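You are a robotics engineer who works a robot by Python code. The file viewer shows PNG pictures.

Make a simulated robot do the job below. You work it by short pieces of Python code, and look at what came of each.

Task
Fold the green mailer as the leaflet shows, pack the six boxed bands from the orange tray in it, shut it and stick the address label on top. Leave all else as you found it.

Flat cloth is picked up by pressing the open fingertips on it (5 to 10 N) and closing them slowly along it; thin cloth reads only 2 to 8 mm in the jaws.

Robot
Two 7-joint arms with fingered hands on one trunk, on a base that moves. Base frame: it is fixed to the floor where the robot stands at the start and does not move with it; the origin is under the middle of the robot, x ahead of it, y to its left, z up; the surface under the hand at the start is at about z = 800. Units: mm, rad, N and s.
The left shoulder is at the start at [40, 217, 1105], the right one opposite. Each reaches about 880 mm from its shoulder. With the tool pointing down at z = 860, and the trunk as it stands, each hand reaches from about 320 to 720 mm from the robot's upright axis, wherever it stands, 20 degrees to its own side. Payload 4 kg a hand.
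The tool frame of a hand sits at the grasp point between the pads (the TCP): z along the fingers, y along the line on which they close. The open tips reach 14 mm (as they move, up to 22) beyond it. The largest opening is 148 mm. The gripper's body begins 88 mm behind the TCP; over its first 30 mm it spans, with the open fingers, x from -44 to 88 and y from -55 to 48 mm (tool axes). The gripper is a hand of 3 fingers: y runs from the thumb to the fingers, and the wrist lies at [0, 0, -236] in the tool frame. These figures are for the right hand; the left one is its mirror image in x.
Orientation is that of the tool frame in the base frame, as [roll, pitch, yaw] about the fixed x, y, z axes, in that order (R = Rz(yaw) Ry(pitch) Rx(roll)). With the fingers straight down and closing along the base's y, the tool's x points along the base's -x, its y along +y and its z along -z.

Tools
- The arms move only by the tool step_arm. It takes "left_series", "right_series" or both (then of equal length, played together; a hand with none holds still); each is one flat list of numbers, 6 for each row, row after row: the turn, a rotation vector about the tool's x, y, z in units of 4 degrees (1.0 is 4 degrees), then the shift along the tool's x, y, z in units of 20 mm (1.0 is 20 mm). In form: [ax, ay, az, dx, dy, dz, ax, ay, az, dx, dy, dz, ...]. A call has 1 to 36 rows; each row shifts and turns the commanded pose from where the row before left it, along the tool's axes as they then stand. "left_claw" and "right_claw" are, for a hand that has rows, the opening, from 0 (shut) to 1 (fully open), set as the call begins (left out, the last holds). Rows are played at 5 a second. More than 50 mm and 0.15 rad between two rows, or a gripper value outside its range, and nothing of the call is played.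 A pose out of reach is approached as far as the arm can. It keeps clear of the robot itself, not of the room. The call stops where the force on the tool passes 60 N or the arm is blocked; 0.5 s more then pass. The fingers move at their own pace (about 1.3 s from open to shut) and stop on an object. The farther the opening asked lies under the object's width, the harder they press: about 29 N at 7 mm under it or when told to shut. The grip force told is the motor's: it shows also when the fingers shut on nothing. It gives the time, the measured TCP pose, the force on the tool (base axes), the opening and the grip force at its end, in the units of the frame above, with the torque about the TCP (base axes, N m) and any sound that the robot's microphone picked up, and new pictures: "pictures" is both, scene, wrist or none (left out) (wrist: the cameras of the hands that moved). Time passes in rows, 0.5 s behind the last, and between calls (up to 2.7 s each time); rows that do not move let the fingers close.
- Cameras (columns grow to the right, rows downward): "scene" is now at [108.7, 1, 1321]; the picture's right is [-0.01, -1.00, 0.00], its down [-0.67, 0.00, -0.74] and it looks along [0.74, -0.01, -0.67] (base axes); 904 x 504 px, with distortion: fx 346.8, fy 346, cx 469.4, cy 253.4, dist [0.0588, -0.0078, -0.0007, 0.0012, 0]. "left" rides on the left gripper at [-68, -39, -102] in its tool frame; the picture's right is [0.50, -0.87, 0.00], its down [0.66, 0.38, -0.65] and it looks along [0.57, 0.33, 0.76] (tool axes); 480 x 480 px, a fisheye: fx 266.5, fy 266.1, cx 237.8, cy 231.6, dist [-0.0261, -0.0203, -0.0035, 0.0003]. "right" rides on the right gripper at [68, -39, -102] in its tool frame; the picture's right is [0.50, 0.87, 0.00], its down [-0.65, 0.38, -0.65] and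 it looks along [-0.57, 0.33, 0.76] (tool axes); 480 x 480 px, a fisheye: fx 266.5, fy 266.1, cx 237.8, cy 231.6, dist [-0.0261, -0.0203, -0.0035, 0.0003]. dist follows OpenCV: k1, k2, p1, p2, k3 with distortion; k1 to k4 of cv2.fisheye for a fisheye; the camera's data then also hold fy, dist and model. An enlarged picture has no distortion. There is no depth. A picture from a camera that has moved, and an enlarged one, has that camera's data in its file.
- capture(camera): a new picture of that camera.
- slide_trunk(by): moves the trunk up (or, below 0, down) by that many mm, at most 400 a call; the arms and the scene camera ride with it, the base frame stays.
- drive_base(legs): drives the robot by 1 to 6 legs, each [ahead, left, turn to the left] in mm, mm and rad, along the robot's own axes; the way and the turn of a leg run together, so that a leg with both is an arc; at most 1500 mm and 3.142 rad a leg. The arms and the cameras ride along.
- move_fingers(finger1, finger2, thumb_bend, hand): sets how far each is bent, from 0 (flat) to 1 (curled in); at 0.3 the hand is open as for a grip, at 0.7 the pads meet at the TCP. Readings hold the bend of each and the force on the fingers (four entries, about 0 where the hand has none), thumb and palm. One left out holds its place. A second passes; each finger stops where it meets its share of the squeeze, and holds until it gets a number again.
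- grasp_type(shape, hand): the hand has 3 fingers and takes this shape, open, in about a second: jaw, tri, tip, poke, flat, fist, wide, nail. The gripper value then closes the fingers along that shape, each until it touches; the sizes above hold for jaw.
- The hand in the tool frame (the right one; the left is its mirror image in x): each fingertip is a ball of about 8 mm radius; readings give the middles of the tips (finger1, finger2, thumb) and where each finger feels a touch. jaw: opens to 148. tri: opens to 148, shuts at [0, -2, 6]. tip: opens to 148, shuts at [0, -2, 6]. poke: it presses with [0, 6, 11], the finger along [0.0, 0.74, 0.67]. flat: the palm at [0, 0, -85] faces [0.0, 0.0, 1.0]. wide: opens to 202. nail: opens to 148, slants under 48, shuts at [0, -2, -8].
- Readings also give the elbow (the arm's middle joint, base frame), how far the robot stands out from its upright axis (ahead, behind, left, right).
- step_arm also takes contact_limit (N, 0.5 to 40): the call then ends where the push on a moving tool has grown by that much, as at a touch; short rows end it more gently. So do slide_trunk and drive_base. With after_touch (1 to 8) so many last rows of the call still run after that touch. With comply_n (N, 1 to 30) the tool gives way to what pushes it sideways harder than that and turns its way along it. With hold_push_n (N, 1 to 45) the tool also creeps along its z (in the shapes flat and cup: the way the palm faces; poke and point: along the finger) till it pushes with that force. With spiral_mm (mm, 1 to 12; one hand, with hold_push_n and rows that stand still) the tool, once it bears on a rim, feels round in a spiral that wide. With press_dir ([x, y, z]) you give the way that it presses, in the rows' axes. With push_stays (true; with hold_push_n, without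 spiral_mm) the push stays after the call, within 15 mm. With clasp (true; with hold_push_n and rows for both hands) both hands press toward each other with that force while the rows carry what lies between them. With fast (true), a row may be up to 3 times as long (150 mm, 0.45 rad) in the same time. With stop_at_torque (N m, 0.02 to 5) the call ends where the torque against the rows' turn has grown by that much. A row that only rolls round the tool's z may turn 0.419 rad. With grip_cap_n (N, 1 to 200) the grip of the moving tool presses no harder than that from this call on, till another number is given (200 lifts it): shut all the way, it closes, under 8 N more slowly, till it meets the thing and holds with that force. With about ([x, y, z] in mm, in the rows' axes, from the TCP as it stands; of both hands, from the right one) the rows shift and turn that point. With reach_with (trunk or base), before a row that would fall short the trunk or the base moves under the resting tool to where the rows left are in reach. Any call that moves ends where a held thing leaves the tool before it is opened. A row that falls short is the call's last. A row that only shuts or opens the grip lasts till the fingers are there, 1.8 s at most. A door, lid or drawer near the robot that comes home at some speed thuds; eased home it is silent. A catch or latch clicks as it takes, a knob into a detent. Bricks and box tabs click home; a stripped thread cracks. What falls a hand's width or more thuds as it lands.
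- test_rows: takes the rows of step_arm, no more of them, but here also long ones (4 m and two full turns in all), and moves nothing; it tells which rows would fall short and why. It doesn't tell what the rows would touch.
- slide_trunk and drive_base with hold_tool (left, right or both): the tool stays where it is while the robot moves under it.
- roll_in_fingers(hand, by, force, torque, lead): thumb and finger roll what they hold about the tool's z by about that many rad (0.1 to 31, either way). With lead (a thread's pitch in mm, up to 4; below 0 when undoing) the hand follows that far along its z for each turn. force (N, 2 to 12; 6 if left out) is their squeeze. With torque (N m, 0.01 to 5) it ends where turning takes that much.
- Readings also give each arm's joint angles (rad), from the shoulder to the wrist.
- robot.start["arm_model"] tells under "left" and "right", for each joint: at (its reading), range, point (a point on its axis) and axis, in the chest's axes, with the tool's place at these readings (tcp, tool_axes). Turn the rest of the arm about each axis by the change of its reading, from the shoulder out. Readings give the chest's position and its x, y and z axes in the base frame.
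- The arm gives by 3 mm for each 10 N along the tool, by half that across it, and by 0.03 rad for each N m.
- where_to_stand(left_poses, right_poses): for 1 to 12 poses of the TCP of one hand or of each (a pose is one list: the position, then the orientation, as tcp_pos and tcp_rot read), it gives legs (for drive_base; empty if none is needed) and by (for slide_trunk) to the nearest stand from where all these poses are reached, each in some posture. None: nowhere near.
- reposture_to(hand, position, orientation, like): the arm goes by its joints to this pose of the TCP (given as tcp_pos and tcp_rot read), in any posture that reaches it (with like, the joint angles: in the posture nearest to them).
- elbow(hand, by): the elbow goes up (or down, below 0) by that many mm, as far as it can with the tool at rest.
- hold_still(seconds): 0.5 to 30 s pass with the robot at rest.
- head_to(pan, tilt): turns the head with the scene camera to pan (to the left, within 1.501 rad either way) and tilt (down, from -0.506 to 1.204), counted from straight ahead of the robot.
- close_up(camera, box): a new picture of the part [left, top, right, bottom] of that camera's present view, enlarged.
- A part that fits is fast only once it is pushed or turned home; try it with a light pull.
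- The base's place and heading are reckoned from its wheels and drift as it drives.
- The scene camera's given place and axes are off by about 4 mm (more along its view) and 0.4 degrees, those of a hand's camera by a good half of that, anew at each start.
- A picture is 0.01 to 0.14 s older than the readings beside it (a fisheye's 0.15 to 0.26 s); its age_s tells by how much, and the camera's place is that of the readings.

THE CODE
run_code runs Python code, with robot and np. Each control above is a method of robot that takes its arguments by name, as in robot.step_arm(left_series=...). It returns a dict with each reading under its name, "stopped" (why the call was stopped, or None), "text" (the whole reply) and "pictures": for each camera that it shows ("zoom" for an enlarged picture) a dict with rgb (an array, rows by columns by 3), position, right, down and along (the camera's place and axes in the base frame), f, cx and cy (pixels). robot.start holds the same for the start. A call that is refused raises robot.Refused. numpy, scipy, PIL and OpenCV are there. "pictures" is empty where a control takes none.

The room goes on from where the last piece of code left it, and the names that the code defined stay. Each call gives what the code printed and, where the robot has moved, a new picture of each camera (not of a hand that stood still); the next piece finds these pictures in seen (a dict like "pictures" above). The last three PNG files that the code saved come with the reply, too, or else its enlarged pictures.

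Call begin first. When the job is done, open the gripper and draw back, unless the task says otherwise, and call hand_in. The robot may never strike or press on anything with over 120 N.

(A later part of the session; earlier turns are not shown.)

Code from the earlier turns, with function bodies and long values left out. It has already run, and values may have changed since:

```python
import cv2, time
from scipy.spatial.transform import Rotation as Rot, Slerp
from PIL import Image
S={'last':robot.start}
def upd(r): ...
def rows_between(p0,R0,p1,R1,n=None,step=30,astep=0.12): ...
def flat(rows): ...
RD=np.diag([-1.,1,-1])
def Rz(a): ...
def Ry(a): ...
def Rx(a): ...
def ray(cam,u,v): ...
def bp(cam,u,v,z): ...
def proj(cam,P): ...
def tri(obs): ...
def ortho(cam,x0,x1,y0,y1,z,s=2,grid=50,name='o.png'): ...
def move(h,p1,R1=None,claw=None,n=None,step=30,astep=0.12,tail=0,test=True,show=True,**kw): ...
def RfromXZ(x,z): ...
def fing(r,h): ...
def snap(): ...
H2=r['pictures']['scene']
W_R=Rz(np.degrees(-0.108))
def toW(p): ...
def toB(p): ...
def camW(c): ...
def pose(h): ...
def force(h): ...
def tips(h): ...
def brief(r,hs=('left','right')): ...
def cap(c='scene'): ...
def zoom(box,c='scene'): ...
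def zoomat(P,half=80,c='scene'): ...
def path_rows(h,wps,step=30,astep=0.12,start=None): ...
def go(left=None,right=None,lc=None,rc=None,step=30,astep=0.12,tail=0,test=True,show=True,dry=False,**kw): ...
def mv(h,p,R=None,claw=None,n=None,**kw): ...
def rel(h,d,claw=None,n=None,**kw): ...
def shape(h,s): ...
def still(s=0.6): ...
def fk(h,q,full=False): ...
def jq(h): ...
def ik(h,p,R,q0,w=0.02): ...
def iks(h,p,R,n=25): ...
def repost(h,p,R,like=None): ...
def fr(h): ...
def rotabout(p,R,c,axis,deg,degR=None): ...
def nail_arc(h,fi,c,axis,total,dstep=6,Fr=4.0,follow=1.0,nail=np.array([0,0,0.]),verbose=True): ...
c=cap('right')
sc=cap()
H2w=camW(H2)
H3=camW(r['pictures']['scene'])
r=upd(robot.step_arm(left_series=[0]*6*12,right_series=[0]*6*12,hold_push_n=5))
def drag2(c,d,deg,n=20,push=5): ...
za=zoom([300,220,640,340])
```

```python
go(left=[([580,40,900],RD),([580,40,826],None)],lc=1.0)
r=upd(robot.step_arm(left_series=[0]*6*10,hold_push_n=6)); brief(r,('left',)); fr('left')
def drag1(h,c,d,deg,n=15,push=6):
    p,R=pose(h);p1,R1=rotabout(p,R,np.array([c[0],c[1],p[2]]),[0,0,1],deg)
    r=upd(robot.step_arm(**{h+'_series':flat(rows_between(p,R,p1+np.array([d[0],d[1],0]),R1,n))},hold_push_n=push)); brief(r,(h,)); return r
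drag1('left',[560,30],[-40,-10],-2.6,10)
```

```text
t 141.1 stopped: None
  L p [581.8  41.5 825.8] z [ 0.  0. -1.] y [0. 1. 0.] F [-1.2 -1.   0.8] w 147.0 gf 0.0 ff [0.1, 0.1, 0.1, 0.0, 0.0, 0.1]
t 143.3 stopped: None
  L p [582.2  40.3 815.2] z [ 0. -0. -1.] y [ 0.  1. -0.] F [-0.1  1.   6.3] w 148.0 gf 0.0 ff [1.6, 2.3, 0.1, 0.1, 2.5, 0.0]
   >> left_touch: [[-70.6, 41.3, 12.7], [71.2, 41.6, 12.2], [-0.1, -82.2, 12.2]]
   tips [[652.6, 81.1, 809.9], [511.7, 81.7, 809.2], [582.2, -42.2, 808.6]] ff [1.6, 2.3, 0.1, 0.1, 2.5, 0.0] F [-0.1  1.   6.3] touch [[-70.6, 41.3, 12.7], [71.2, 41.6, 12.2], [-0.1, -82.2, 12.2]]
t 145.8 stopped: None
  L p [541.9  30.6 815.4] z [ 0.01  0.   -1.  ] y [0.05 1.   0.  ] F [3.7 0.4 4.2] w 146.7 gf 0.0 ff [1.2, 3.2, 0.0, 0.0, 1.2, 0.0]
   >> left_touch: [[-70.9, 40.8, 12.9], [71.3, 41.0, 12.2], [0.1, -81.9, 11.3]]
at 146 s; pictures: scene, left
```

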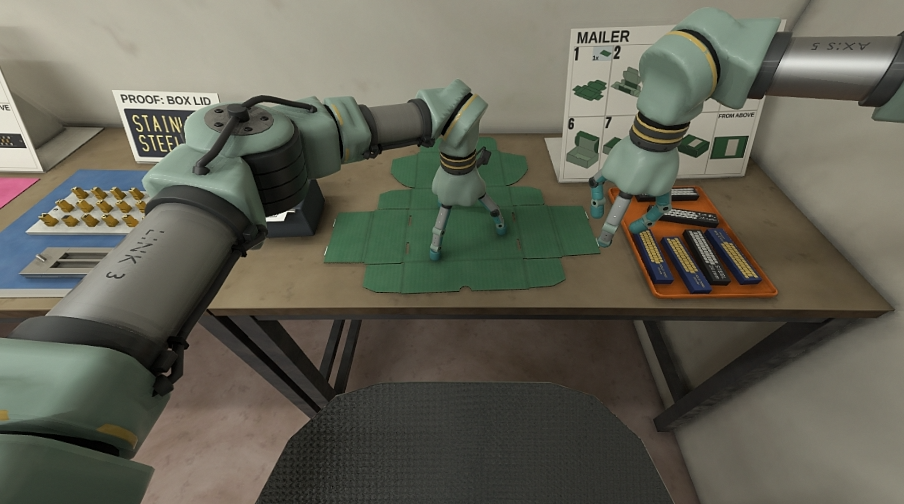

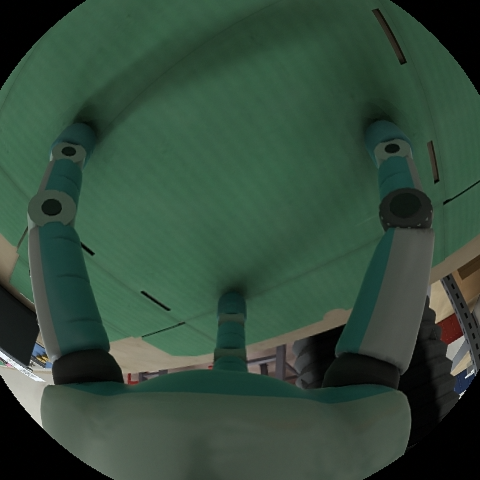

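```python
go(left=[(pose('left')[0]+[0,0,20],None),([590,35,835],RD),([590,35,820],None)],show=False)
r=upd(robot.step_arm(left_series=[0]*6*8,hold_push_n=13)); brief(r,('left',))
drag1('left',[545,30],[-70,-6],-1.5,20,13)
za=zoom([300,220,640,340]); ortho(za,290,600,-260,300,803,2,50,'a.png')
```

```text
t 149.9 stopped: None
  L p [590.6  32.7 815.5] z [ 0. -0. -1.] y [ 0.  1. -0.] F [-0.7 -0.2 12.9] w 147.9 gf 0.0 ff [4.2, 4.9, 0.0, 0.0, 4.0, 0.0]
   >> left_touch: [[-72.4, 41.2, 11.4], [71.3, 41.2, 12.1], [-0.4, -83.6, 12.1]]
t 154.7 stopped: None
  L p [520.3  27.6 815.2] z [ 0.  0. -1.] y [0.02 1.   0.  ] F [ 6.2  0.7 14. ] w 146.8 gf 0.1 ff [4.3, 6.6, 0.1, 0.0, 3.3, 0.0]
   >> left_touch: [[-72.0, 41.6, 12.3], [74.0, 41.7, 11.6], [0.2, -83.3, 11.9]]
at 155 s; pictures: scene, left, a.png
```

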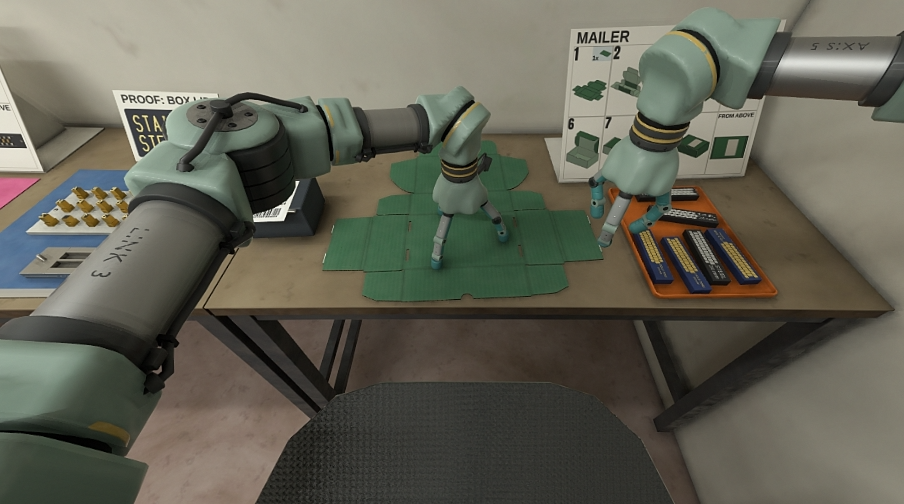

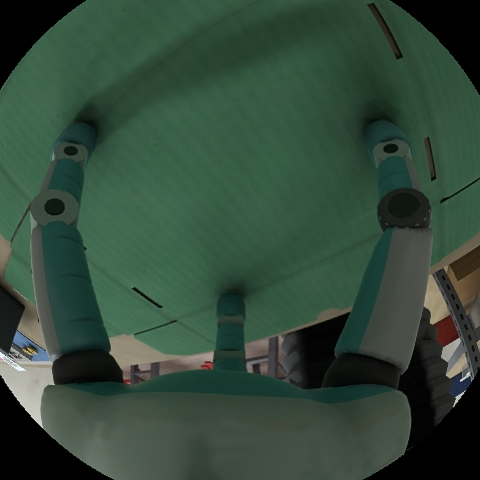

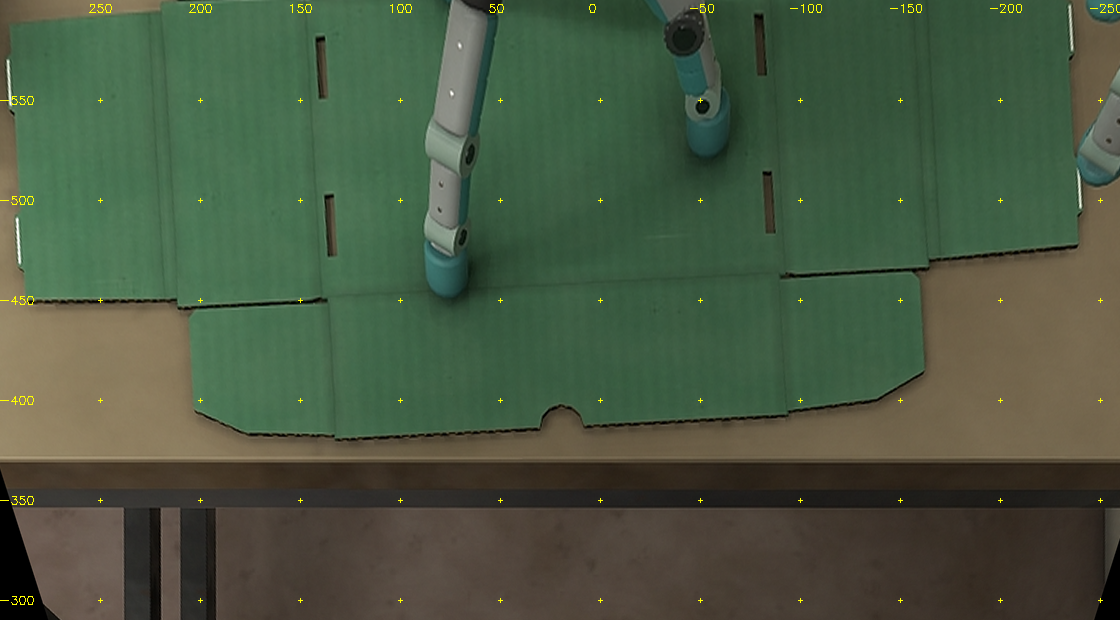

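```python
go(left=[(pose('left')[0]+[0,0,70],None),([622,250,890],RD)],right=[([640,-205,890],Rz(120)@RD)],show=False)
go(left=[([622,250,830],RD)],right=[([640,-205,830],None)],lc=0.0,rc=0.0,tail=5)
r=upd(robot.step_arm(left_series=[0]*6*12,right_series=[0]*6*12,hold_push_n=2)); brief(r)
```

```text
Traceback (most recent call last):
  File "code27", line 2, in <module>
    go(left=[(pose('left')[0]+[0,0,70],None),([622,250,890],RD)],right=[([640,-205,890],Rz(120)@RD)],show=False)
    ~~^^^^^^^^^^^^^^^^^^^^^^^^^^^^^^^^^^^^^^^^^^^^^^^^^^^^^^^^^^^^^^^^^^^^^^^^^^^^^^^^^^^^^^^^^^^^^^^^^^^^^^^^^^
  File "code11", line 47, in go
    if 'short' in t: raise RuntimeError('TEST: '+t)
                     ^^^^^^^^^^^^^^^^^^^^^^^^^^^^^^
RuntimeError: TEST: right hand would fall short: row 7 (row 7: the arm is stretched; short by 10.0 mm and 0.0 rad; no clear posture reaches the last pose from here; it does with the base 100.0 mm ahead and 0.0 to the left; it does with the tool turned by [-0.087, -0.244, 0.0] rad about the base axes; with reach_with the robot looks for a place from which the rows are in reach)
left fingertips at the last pose, as now bent (base frame): [[820.0, 187.0, 876.0], [678.0, 203.0, 876.0], [735.0, 73.0, 876.0]]
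right fingertips at the last pose, as now bent (base frame): [[711.0, -329.0, 884.0], [687.0, -276.0, 884.0], [745.0, -282.0, 884.0]]
at 155 s; pictures: scene
```

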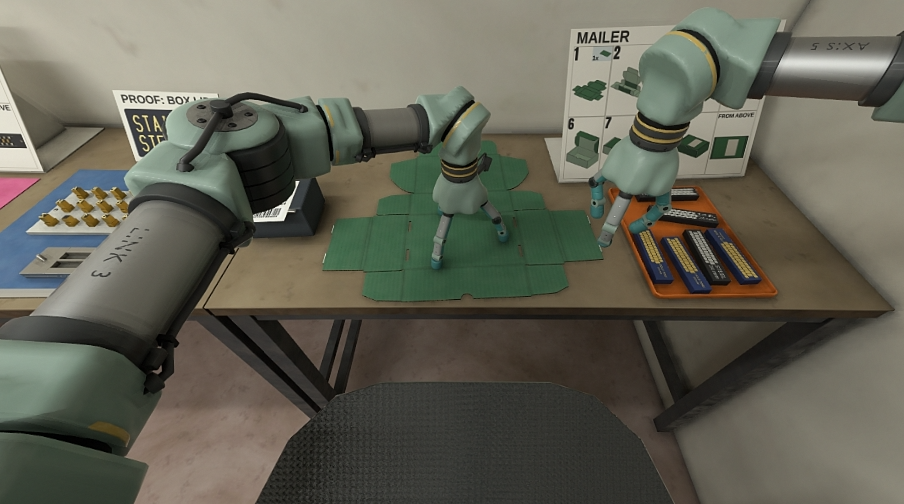

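```python
RR=Ry(-6)@Rz(60)@RD; RL=Ry(-5)@RD
go(left=[(pose('left')[0]+[0,0,70],None),([608,250,890],RL)],right=[([628,-205,890],RR)],show=False)
go(left=[([608,250,830],RL)],right=[([628,-205,830],None)],lc=0.0,rc=0.0,tail=5)
r=upd(robot.step_arm(left_series=[0]*6*12,right_series=[0]*6*12,hold_push_n=2)); brief(r)
```

```text
t 160.4 stopped: None
  L p [607.  251.1 827.1] z [ 0.08  0.   -1.  ] y [0. 1. 0.] F [ 0.4 -0.9  0.1] w 99.3 gf 0.0 ff [0.0, 0.0, 0.0, 0.1, 0.1, 0.0]
  R p [ 629.6 -205.3  829.1] z [ 0.1  -0.01 -0.99] y [-0.86  0.5  -0.09] F [-0.5  0.2  0.5] w 0.1 gf 6.8 ff [0.0, 0.0, 0.0, 0.0, 0.0, 0.1]
t 163.5 stopped: None
  L p [607.6 252.4 818.1] z [ 0.08  0.   -1.  ] y [0. 1. 0.] F [-0.1  0.4 -0.6] w 13.8 gf 0.1 ff [0.0, 0.0, 0.0, 0.0, 0.0, 0.0]
  R p [ 631.  -205.7  817.6] z [ 0.1  -0.01 -0.99] y [-0.86  0.49 -0.09] F [ 0.1  0.3 -0.3] w 0.1 gf 28.9 ff [0.0, 0.0, 0.0, 0.1, 0.0, 0.0]
at 163 s; pictures: scene, right, left
```

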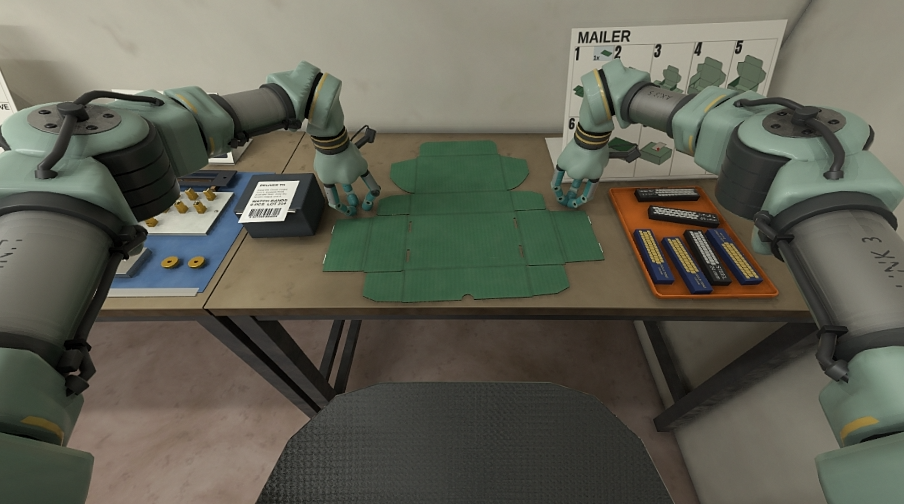

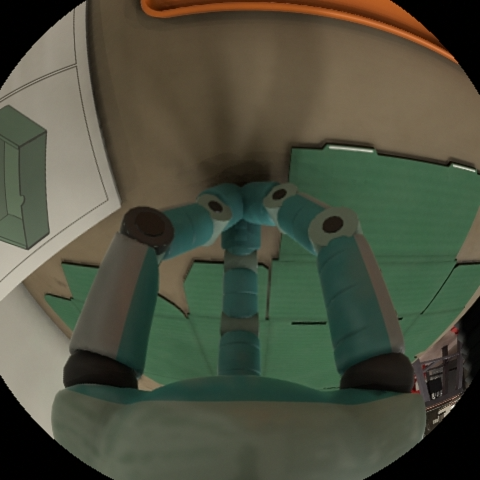

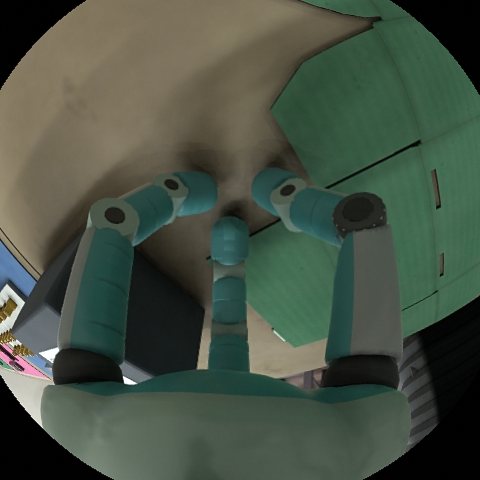

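```python
r=upd(robot.step_arm(left_series=[0]*6*10,right_series=[0]*6*10,hold_push_n=3)); brief(r)
def two(dl,dr,n,**kw):
    ser={}
    for h,d in (('left',dl),('right',dr)):
        if d is None: continue
        p,R=pose(h); ser[h+'_series']=flat(rows_between(p,R,p+np.array(d,float),R,n))
    r=upd(robot.step_arm(**ser,**kw)); brief(r); return r
xl,xr=pose('left')[0][0],pose('right')[0][0]
two([575-xl,0,0],[575-xr,0,0],16,hold_push_n=3)
```

```text
t 165.9 stopped: None
  L p [608.1 252.1 815.8] z [ 0.08  0.   -1.  ] y [0. 1. 0.] F [-0.9  0.3  4.4] w 0.0 gf 29.2 ff [0.1, 0.0, 0.1, 0.0, 0.0, 0.0]
  R p [ 630.6 -204.9  815.3] z [ 0.1  -0.   -0.99] y [-0.86  0.5  -0.09] F [-0.6 -1.   2.5] w 0.1 gf 28.7 ff [0.1, 0.1, 0.1, 0.1, 0.0, 0.0]
t 169.6 stopped: None
  L p [575.5 252.8 815.9] z [ 0.08  0.   -1.  ] y [0. 1. 0.] F [ 0.7 -0.9  2.8] w 0.0 gf 28.9 ff [0.0, 0.0, 0.1, 0.0, 0.1, 0.0]
  R p [ 575.4 -203.5  815. ] z [ 0.11 -0.   -0.99] y [-0.86  0.49 -0.09] F [ 2.2 -0.5  4.2] w 0.1 gf 29.4 ff [0.1, 0.1, 0.0, 0.0, 0.1, 0.1]
at 170 s; pictures: scene, right, left
```

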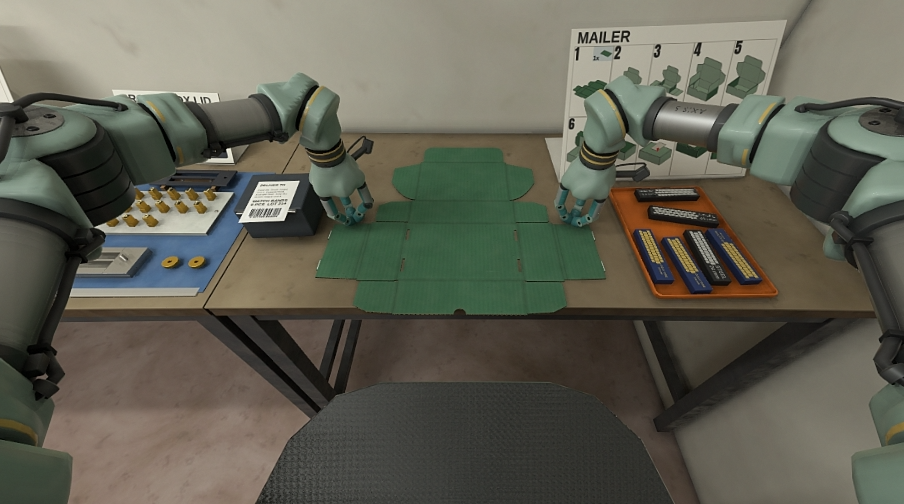

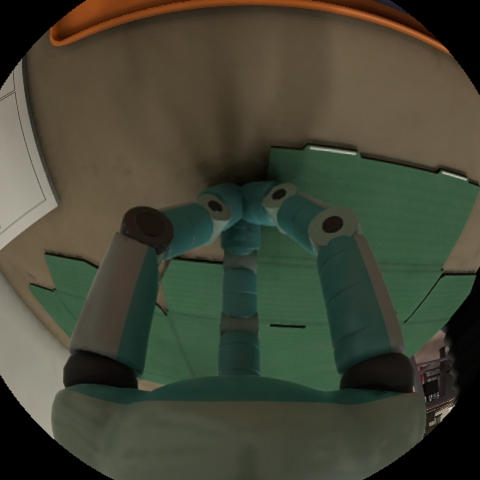

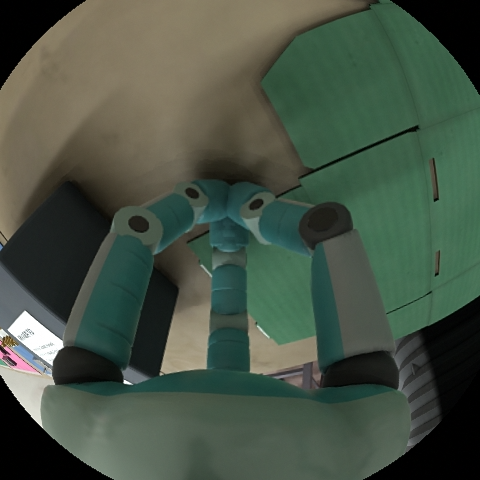

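```python
two([-40,0,0],[-40,0,0],14,hold_push_n=3)
go(left=[(pose('left')[0]+[8,0,0],None,2),(pose('left')[0]+[8,0,60],None)],right=[(pose('right')[0]+[8,0,0],None,2),(pose('right')[0]+[8,0,60],None)])
za=zoom([290,220,640,350]); ortho(za,290,600,-260,300,803,2,50,'a.png')
```

```text
t 172.8 stopped: None
  L p [536.3 249.4 815.6] z [ 0.09  0.   -1.  ] y [0. 1. 0.] F [1.4 0.4 4.1] w 0.0 gf 28.6 ff [0.0, 0.0, 0.0, 0.0, 0.1, 0.0]
  R p [ 534.9 -204.3  816.3] z [ 0.11 -0.   -0.99] y [-0.86  0.49 -0.09] F [1.7 0.4 3.8] w 0.1 gf 29.5 ff [0.1, 0.0, 0.0, 0.0, 0.1, 0.0]
t 175.0 stopped: None
  L p [542.8 252.6 873.1] z [ 0.08  0.   -1.  ] y [0. 1. 0.] F [ 0.1 -0.4 -0.2] w 0.0 gf 29.0 ff [0.0, 0.0, 0.0, 0.0, 0.1, 0.0]
  R p [ 542.3 -206.   873.4] z [ 0.1  -0.   -0.99] y [-0.86  0.5  -0.09] F [ 0.1 -0.8 -0.6] w 0.1 gf 28.5 ff [0.0, 0.0, 0.1, 0.0, 0.0, 0.0]
at 175 s; pictures: scene, right, left, a.png
```

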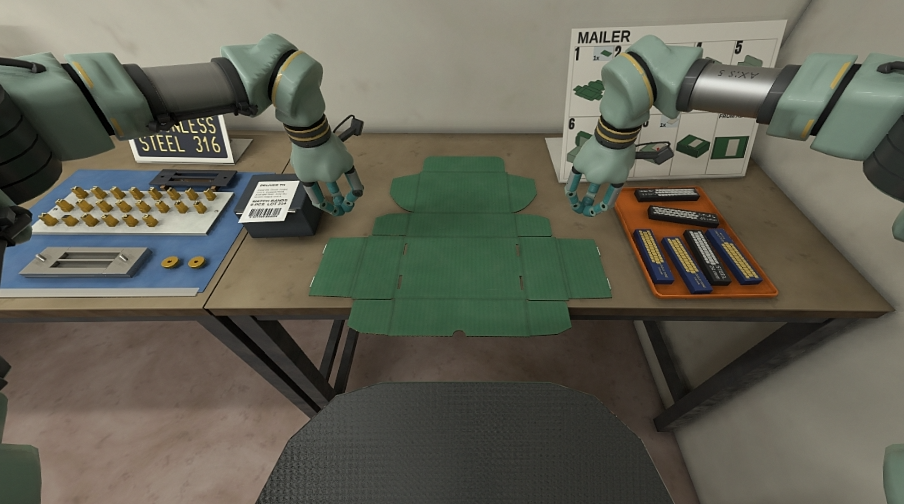

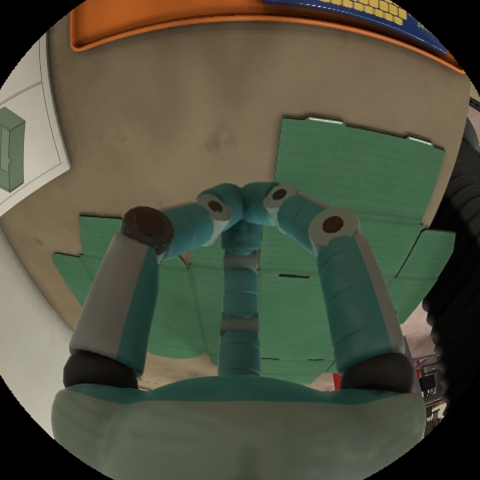

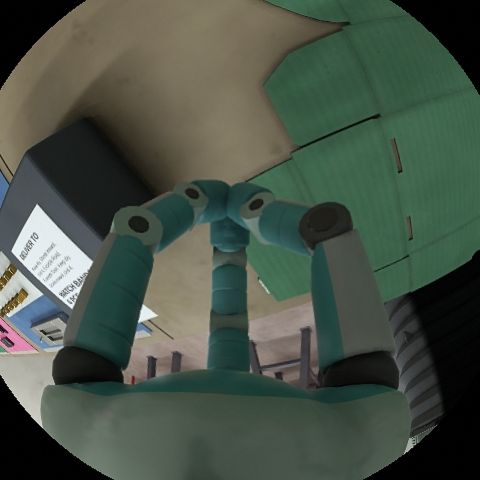

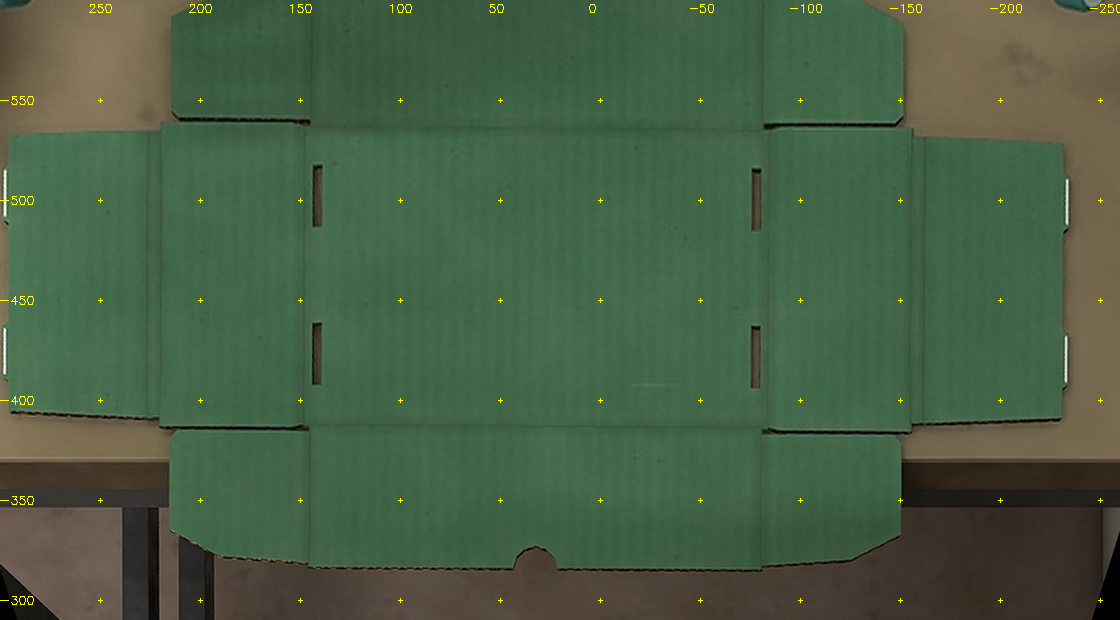

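```python
def mir(P,sx=1,sy=1): return [(sx*x,sy*y) for x,y in P]
EAR=[(77.5,113),(77.5,179),(81.5,183),(128,183),(141,157),(144.5,113)]
PAN={'base':(None,None,None,[(-74.5,-116.2),(74.5,-116.2),(74.5,116.2),(-74.5,116.2)]),
 'front':('base',(-74.5,0),(0,1),[(-74.5,113),(-146,113),(-146,11),(-135,0),(-146,-11),(-146,-113),(-74.5,-113)]),
 'back':('base',(74.5,0),(0,-1),[(74.5,113),(146.5,113),(146.5,-113),(74.5,-113)]),
 'lid':('back',(146.5,0),(0,-1),[(146.5,105.5),(292.5,105.5),(292.5,-105.5),(146.5,-105.5)]),
 'tuck':('lid',(292.5,0),(0,-1),[(292.5,101),(340,101),(353,95),(358.5,82),(358.5,-82),(353,-95),(340,-101),(292.5,-101)])}
for s,n in ((1,'L'),(-1,'R')):
    PAN['fe'+n]=('front',(0,113*s),(s,0),mir(EAR,-1,s)); PAN['be'+n]=('back',(0,113*s),(s,0),mir(EAR,1,s))
    PAN['dust'+n]=('lid',(0,105.5*s),(s,0),mir([(148,105.5),(151,120),(163,136),(180,149),(210.5,167.5),(264.5,167.5),(286,105.5)],1,s))
    PAN['out'+n]=('base',(0,116.2*s),(s,0),mir([(-76,116.2),(-76,187.7),(76,187.7),(76,116.2)],1,s))
    PAN['st'+n]=('out'+n,(0,187.7*s),(s,0),mir([(-72,187.7),(-72,194.2),(72,194.2),(72,187.7)],1,s))
    PAN['in'+n]=('st'+n,(0,194.2*s),(s,0),mir([(-72,194.2),(-69.5,263.7),(-54,263.7),(-52,267),(-27,267),(-25,263.7),(25,263.7),(27,267),(52,267),(54,263.7),(69.5,263.7),(72,194.2)],1,s))
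SLOTS=[mir([(24.5,107.5),(55,107.5),(55,112),(24.5,112)],a,b) for a in (1,-1) for b in (1,-1)]
B=dict(x=461.5,y=31.5,z=803.,yaw=-0.4,pitch=0.,roll=0.,**{k:0. for k in PAN if k!='base'})
def panT(name,b=None):
    b=b or B
    par,pt,ax,_=PAN[name]
    if par is None: return Rz(b['yaw'])@Ry(b['pitch'])@Rx(b['roll']),np.array([b['x'],b['y'],b['z']])
    R,t=panT(par,b); Q=Rot.from_rotvec(np.array([ax[0],ax[1],0.])*np.radians(b[name])).as_matrix(); p=np.array([pt[0],pt[1],0.])
    return R@Q,R@(p-Q@p)+t
def panP(name,pts,b=None):
    R,t=panT(name,b); P=np.atleast_2d(np.array(pts,float))
    if P.shape[1]==2: P=np.c_[P,np.zeros(len(P))]
    out=P@R.T+t; return out[0] if np.ndim(pts)==1 else out
def overlay(cam,name=None,b=None,scale=1,only=None,col=(255,255,0)):
    im=np.ascontiguousarray(cam['rgb']).copy()
    if scale!=1: im=cv2.resize(im,None,fx=scale,fy=scale,interpolation=cv2.INTER_CUBIC)
    polys=[(k,PAN[k][3]) for k in PAN if only is None or k in only]+[('base',s) for s in SLOTS]
    for k,P in polys:
        Q=panP(k,P,b); Q=np.vstack([Q,Q[:1]])
        D=np.vstack([np.linspace(Q[i],Q[i+1],10) for i in range(len(Q)-1)])
        ok=((D-cam['position'])@cam['along'])>5
        uv=(proj(cam,D)+0.5)*scale-0.5
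        for i in range(len(D)-1):
            if ok[i] and ok[i+1] and np.abs(uv[i:i+2]).max()<5000: cv2.line(im,tuple((uv[i]*16).astype(int).tolist()),tuple((uv[i+1]*16).astype(int).tolist()),col,1,cv2.LINE_AA,4)
    if name: Image.fromarray(im).save(name)
    return im
cl,cr=cap('left'),cap('right')
B['x']=455.5;B['y']=29.5
overlay(cl,'a.png',scale=2);overlay(cr,'b.png',scale=2);overlay(za,'c.png')
```

```text
at 175 s; pictures: a.png, b.png, c.png
```

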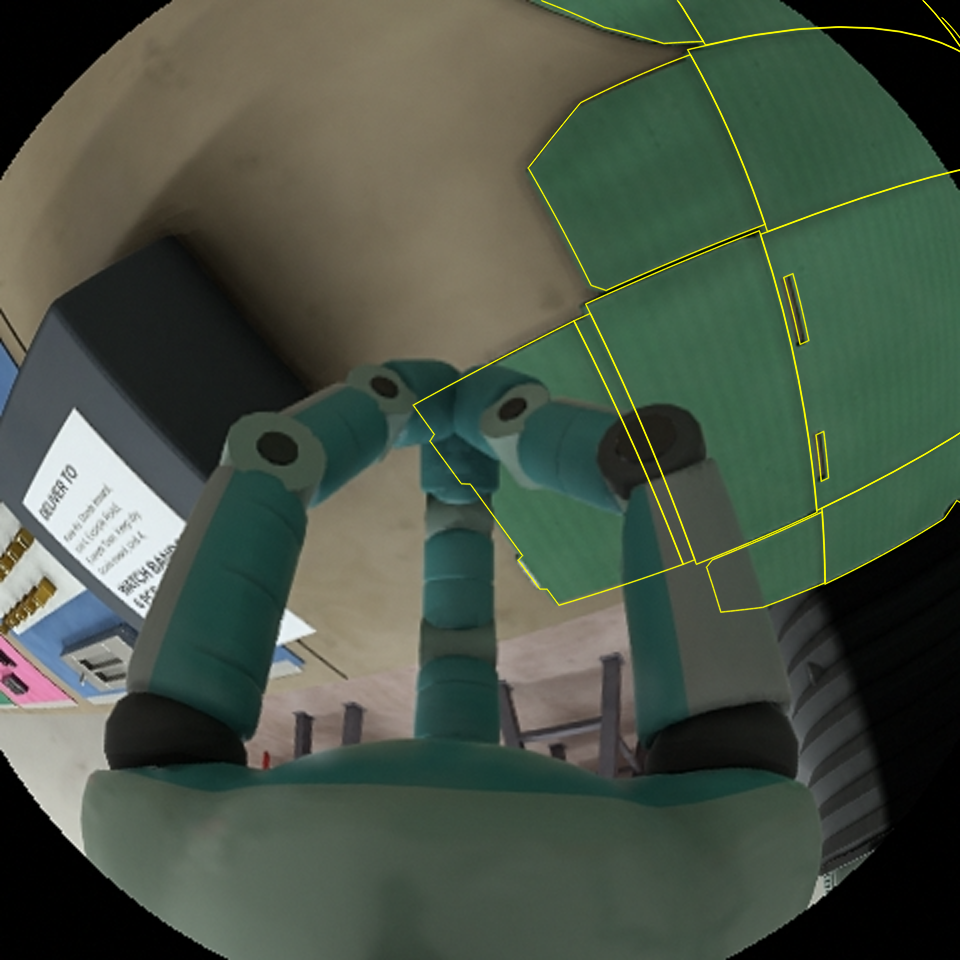

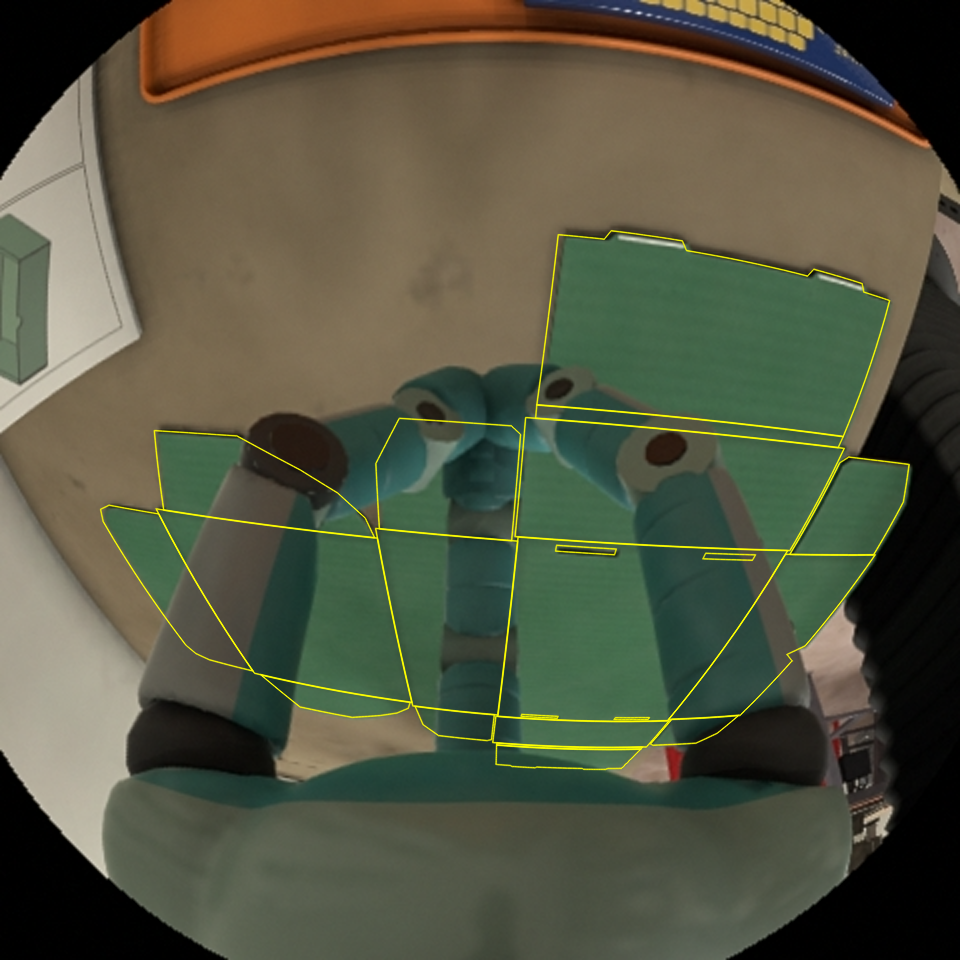

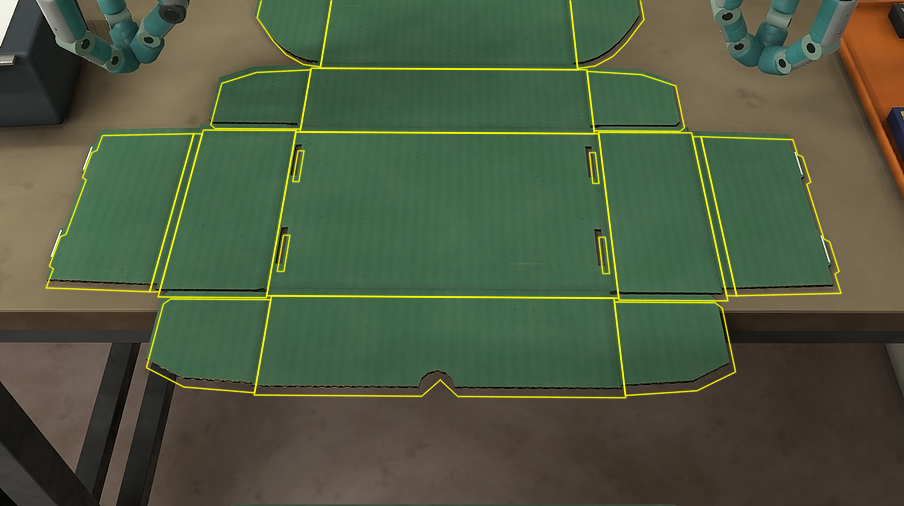

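```python
SB=np.array([-6.,-2.,0.])
def cap(c='scene'):
    d=camW(robot.capture(camera=c)['pictures'][c])
    if c=='scene': d['position']=d['position']+SB
    return d
def zoom(box,c='scene'):
    d=camW(robot.close_up(camera=c,box=[int(b) for b in box])['pictures']['zoom'])
    if c=='scene': d['position']=d['position']+SB
    return d
B['x']=455.0
def hold(h,p,R,push=15,above=25):
    p=np.array(p,float)
    go(**{h:[(p+[0,0,above],R),(p+[0,0,4],R)]},show=False)
    r=upd(robot.step_arm(**{h+'_series':[0]*6*9},hold_push_n=push,push_stays=True)); brief(r,(h,)); return r
RRh=Rx(12)@Rz(120)@RD; print(RRh[:,2])
go(left=[([420,230,900],Rz(-90)@RD)],right=[([500,-45,875],RRh)])
hold('right',[498,-45,818],RRh)
shape('left','poke')
RP=Ry(-20)@Rz(-90)@RD
go(left=[([290,90,870],RP),([288,80,800],RP)]); fing(S['last'],'left')
```

```text
[ 0.    0.21 -0.98]
t 178.4 stopped: None
  L p [418.7 227.2 900.4] z [ 0. -0. -1.] y [ 1. -0.  0.] F [ 0.3  0.3 -0.4] w 0.0 gf 29.1 ff [0.0, 0.0, 0.0, 0.0, 0.0, 0.0]
  R p [500.2 -43.5 875.6] z [ 0.    0.21 -0.98] y [-0.86 -0.49 -0.11] F [-0.4 -0.   0. ] w 0.1 gf 29.3 ff [0.0, 0.0, 0.0, 0.0, 0.0, 0.0]
t 181.6 stopped: None
  R p [498.2 -43.7 817. ] z [ 0.    0.21 -0.98] y [-0.86 -0.49 -0.11] F [-2.8 -4.1 15.7] w 0.1 gf 29.0 ff [0.0, 0.0, 0.1, 0.0, 0.0, 0.0]
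t 186.8 stopped: None
  L p [289.3  81.5 798.9] z [ 0.34  0.   -0.94] y [0.94 0.   0.34] F [-0.4 -0.4  0. ] w 0.0 gf 0.3 ff [0.1, 0.0, 0.0, 0.1, 0.0, 0.0]
poke bend [0.78, 0.78, 0.9] tips [[-18.0, 10.3, -33.4], [16.0, 9.4, -33.5], [0.2, -0.2, 6.2]] w 0.0
at 187 s; pictures: scene, right, left
```

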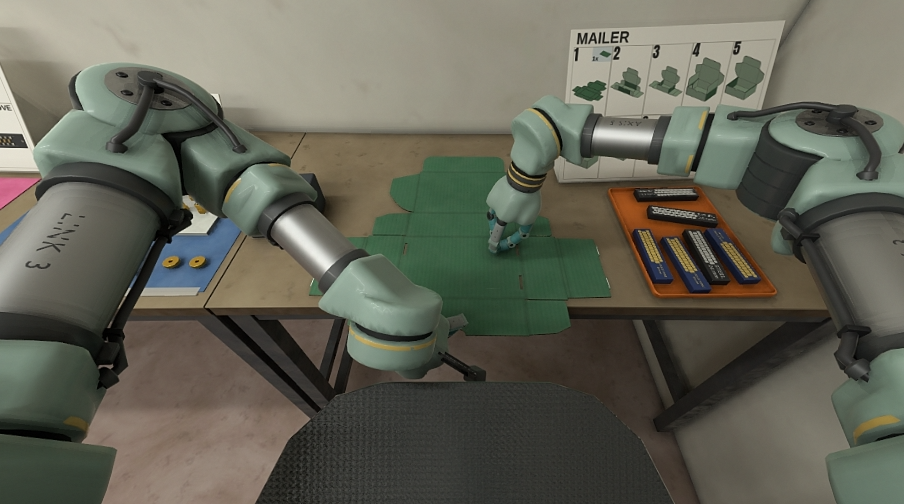

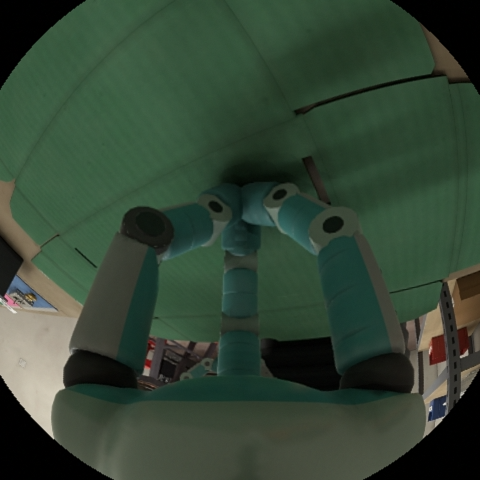

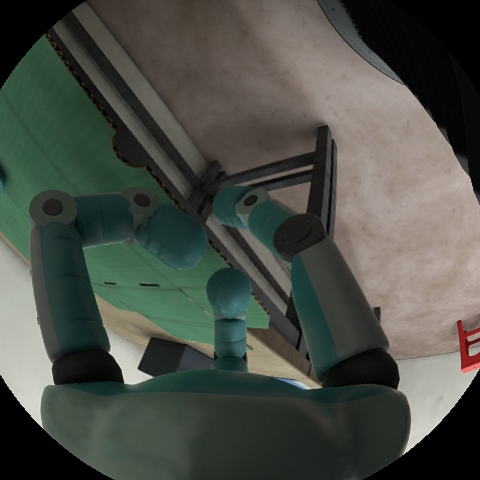

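```python
def tiploc(h,fi): return np.array(S['last'][h+'_fingertips'][fi],float)
def tcp_for(tipW,R,tl): return np.array(tipW,float)-R@tl
def arcpts(panel,uv,angs,off=-9.5,b=None):
    out=[]
    for a in angs:
        bb=dict(b or B);bb[panel]=a; out.append(panP(panel,[uv[0],uv[1],off],bb))
    return out
def meanF(h):
    r=S['last']; return W_R.T@np.array(r.get(h+'_mean force',r[h+'_ft_force']))
TL=np.array([0,0,6.])
uv=(-136,50)
P0=arcpts('front',uv,[0])[0]; print(P0)
go(left=[(tcp_for([292,80,789],RP,TL),RP,2),(tcp_for([P0[0],80,789],RP,TL),RP,5)])
for a0,a1 in ((0,15),(15,30),(30,45),(45,60)):
    pts=arcpts('front',uv,np.linspace(a0,a1,5)[1:])
    r=go(left=[(tcp_for(p,RP,TL),RP,1) for p in pts],tail=3,show=False)
    print(a1,'tip',tips('left')[2].round(1),'meanF',meanF('left').round(2),r['left_finger forces'],r.get('left_touch'),r['stopped'])
```

```text
[319.35  80.45 793.5 ]
t 188.6 stopped: None
  L p [318.7  78.8 795.8] z [ 0.34  0.   -0.94] y [0.94 0.   0.34] F [-1.4  0.8 -0.6] w 0.0 gf 0.1 ff [0.0, 0.0, 0.0, 0.0, 0.9, 0.0]
   >> left_touch: [-, -, [-0.5, -5.2, -7.9]]
15 tip [317.9  81.9 809. ] meanF [-0.27 -0.03 -2.59] [0.0, 0.0, 0.1, 0.0, 2.7, 0.0] [None, None, [-0.3, -2.9, -3.9]] None
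30 tip [322.6  81.  826.4] meanF [-1.24  1.35 -3.6 ] [0.0, 0.0, 0.1, 0.1, 3.4, 0.1] [None, None, [-0.9, -1.3, -3.6]] None
45 tip [331.5  79.9 840.3] meanF [-3.25  2.18 -3.22] [0.1, 0.1, 0.0, 0.0, 4.2, 0.0] [None, None, [0.0, 1.2, -1.8]] None
60 tip [338.6  81.4 850.7] meanF [-3.99  1.94 -3.02] [0.0, 0.0, 0.0, 0.0, 4.8, 0.1] [None, None, [-0.4, 2.1, 1.0]] None
at 195 s; pictures: scene, right, left
```

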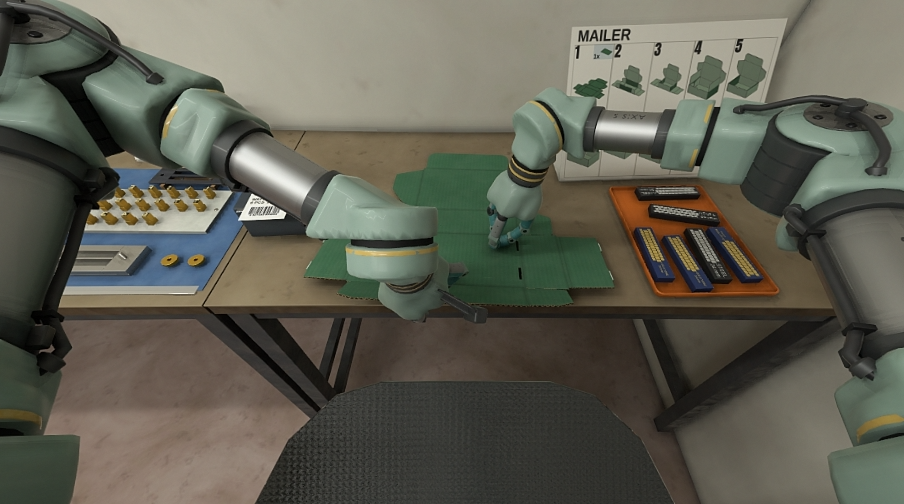

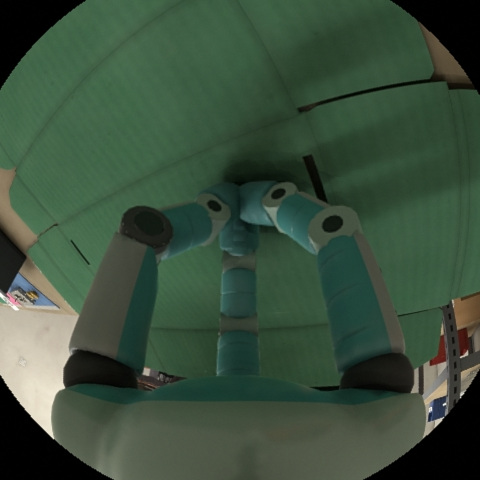

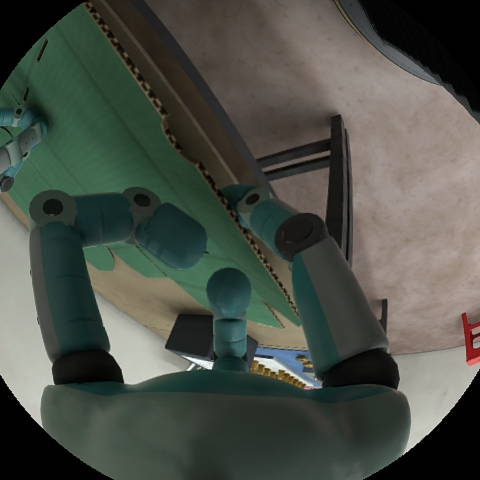

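```python
brief(S['last'])
B['front']=60
za=zoom([290,150,640,350]); overlay(za,'a.png')
overlay(cap('right'),'b.png',scale=2)
```

```text
t 194.9 stopped: None
  L p [337.4  81.4 857.1] z [ 0.34  0.   -0.94] y [ 0.94 -0.    0.34] F [-5.2  1.7 -1.3] w 0.0 gf 0.0 ff [0.0, 0.0, 0.0, 0.0, 4.8, 0.1]
  R p [499.2 -42.4 822.2] z [ 0.01  0.21 -0.98] y [-0.86 -0.49 -0.11] F [ 3.5  0.6 14.8] w 0.1 gf 29.4 ff [0.0, 0.0, 0.0, 0.1, 0.0, 0.0]
   >> left_touch: [-, -, [-0.4, 2.1, 1.0]]
at 195 s; pictures: a.png, b.png
```

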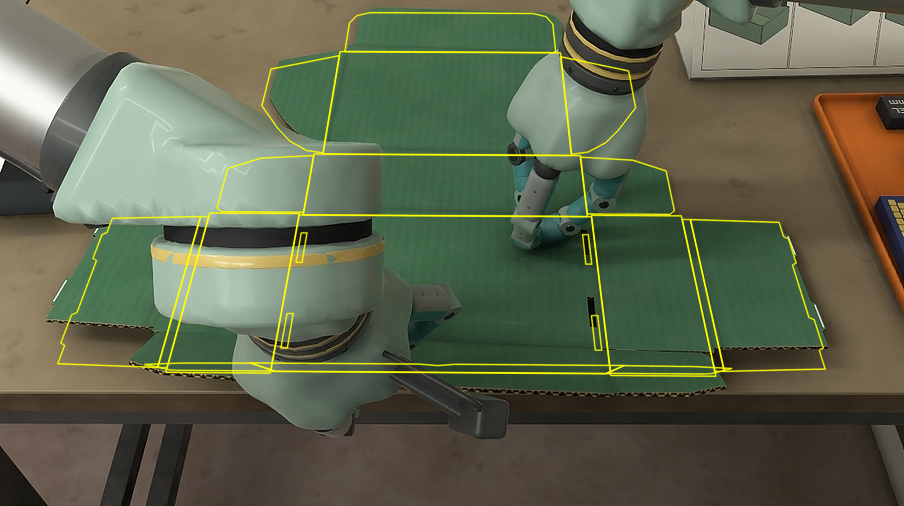

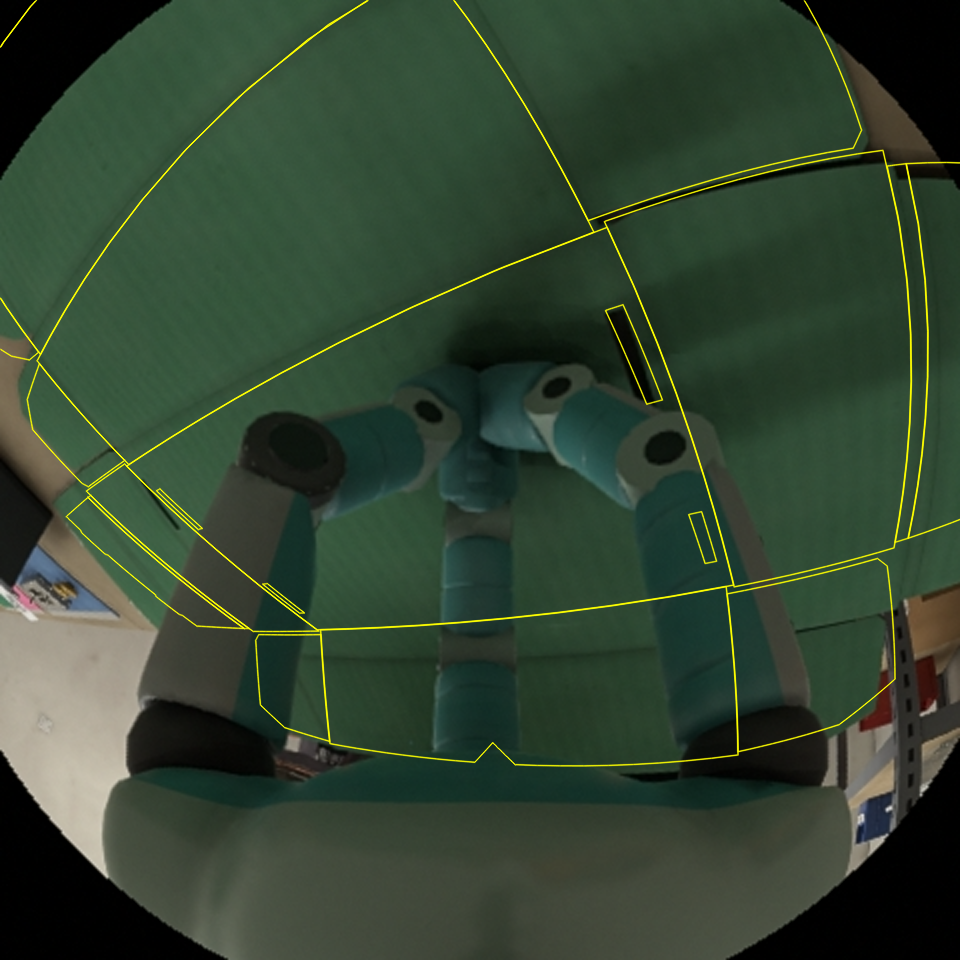

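```python
for a0,a1 in ((60,45),(45,30),(30,15),(15,0)):
    pts=arcpts('front',uv,np.linspace(a0,a1,4)[1:])
    r=go(left=[(tcp_for(p,RP,TL),RP,1) for p in pts],tail=3,show=False)
    print(a1,'tip',tips('left')[2].round(1),'meanF',meanF('left').round(2),r['left_finger forces'],r.get('left_touch'),'Rz',pose('right')[0][2])
    if r['left_finger forces'][4]<0.2: break
rel('right',[0,0,15],show=False)
RRh=Ry(10)@Rx(12)@Rz(120)@RD; print(RRh[:,2])
hold('right',[472,-25,818],RRh,22,15)
za=zoom([290,150,640,350]); B['front']=20; overlay(za,'a.png')
overlay(cap('left'),'b.png',scale=2)
```

```text
45 tip [334.7  78.5 839.1] meanF [-0.37  0.42 -2.87] [0.1, 0.0, 0.0, 0.0, 2.9, 0.1] [None, None, [-0.4, 2.8, 0.9]] Rz 821.7
30 tip [322.   81.  826.5] meanF [ 0.15 -0.09 -2.67] [0.0, 0.0, 0.1, 0.1, 2.5, 0.0] [None, None, [-0.2, 3.0, 0.3]] Rz 819.6
15 tip [318.8  82.1 810.3] meanF [ 0.06  0.29 -1.09] [0.0, 0.0, 0.0, 0.1, 1.0, 0.0] [None, None, [0.3, 1.7, -2.0]] Rz 817.1
0 tip [320.6  78.5 794.7] meanF [ 0.17 -0.23  0.12] [0.0, 0.0, 0.0, 0.0, 0.1, 0.0] None Rz 817.1
[-0.17  0.21 -0.96]
t 204.7 stopped: None
  R p [473.4 -23.1 817.3] z [-0.16  0.21 -0.96] y [-0.87 -0.48  0.04] F [ 2.1 -5.5 22. ] w 0.1 gf 28.8 ff [0.0, 0.0, 0.1, 0.0, 0.0, 0.0]
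at 205 s; pictures: scene, right, left, a.png, b.png
```

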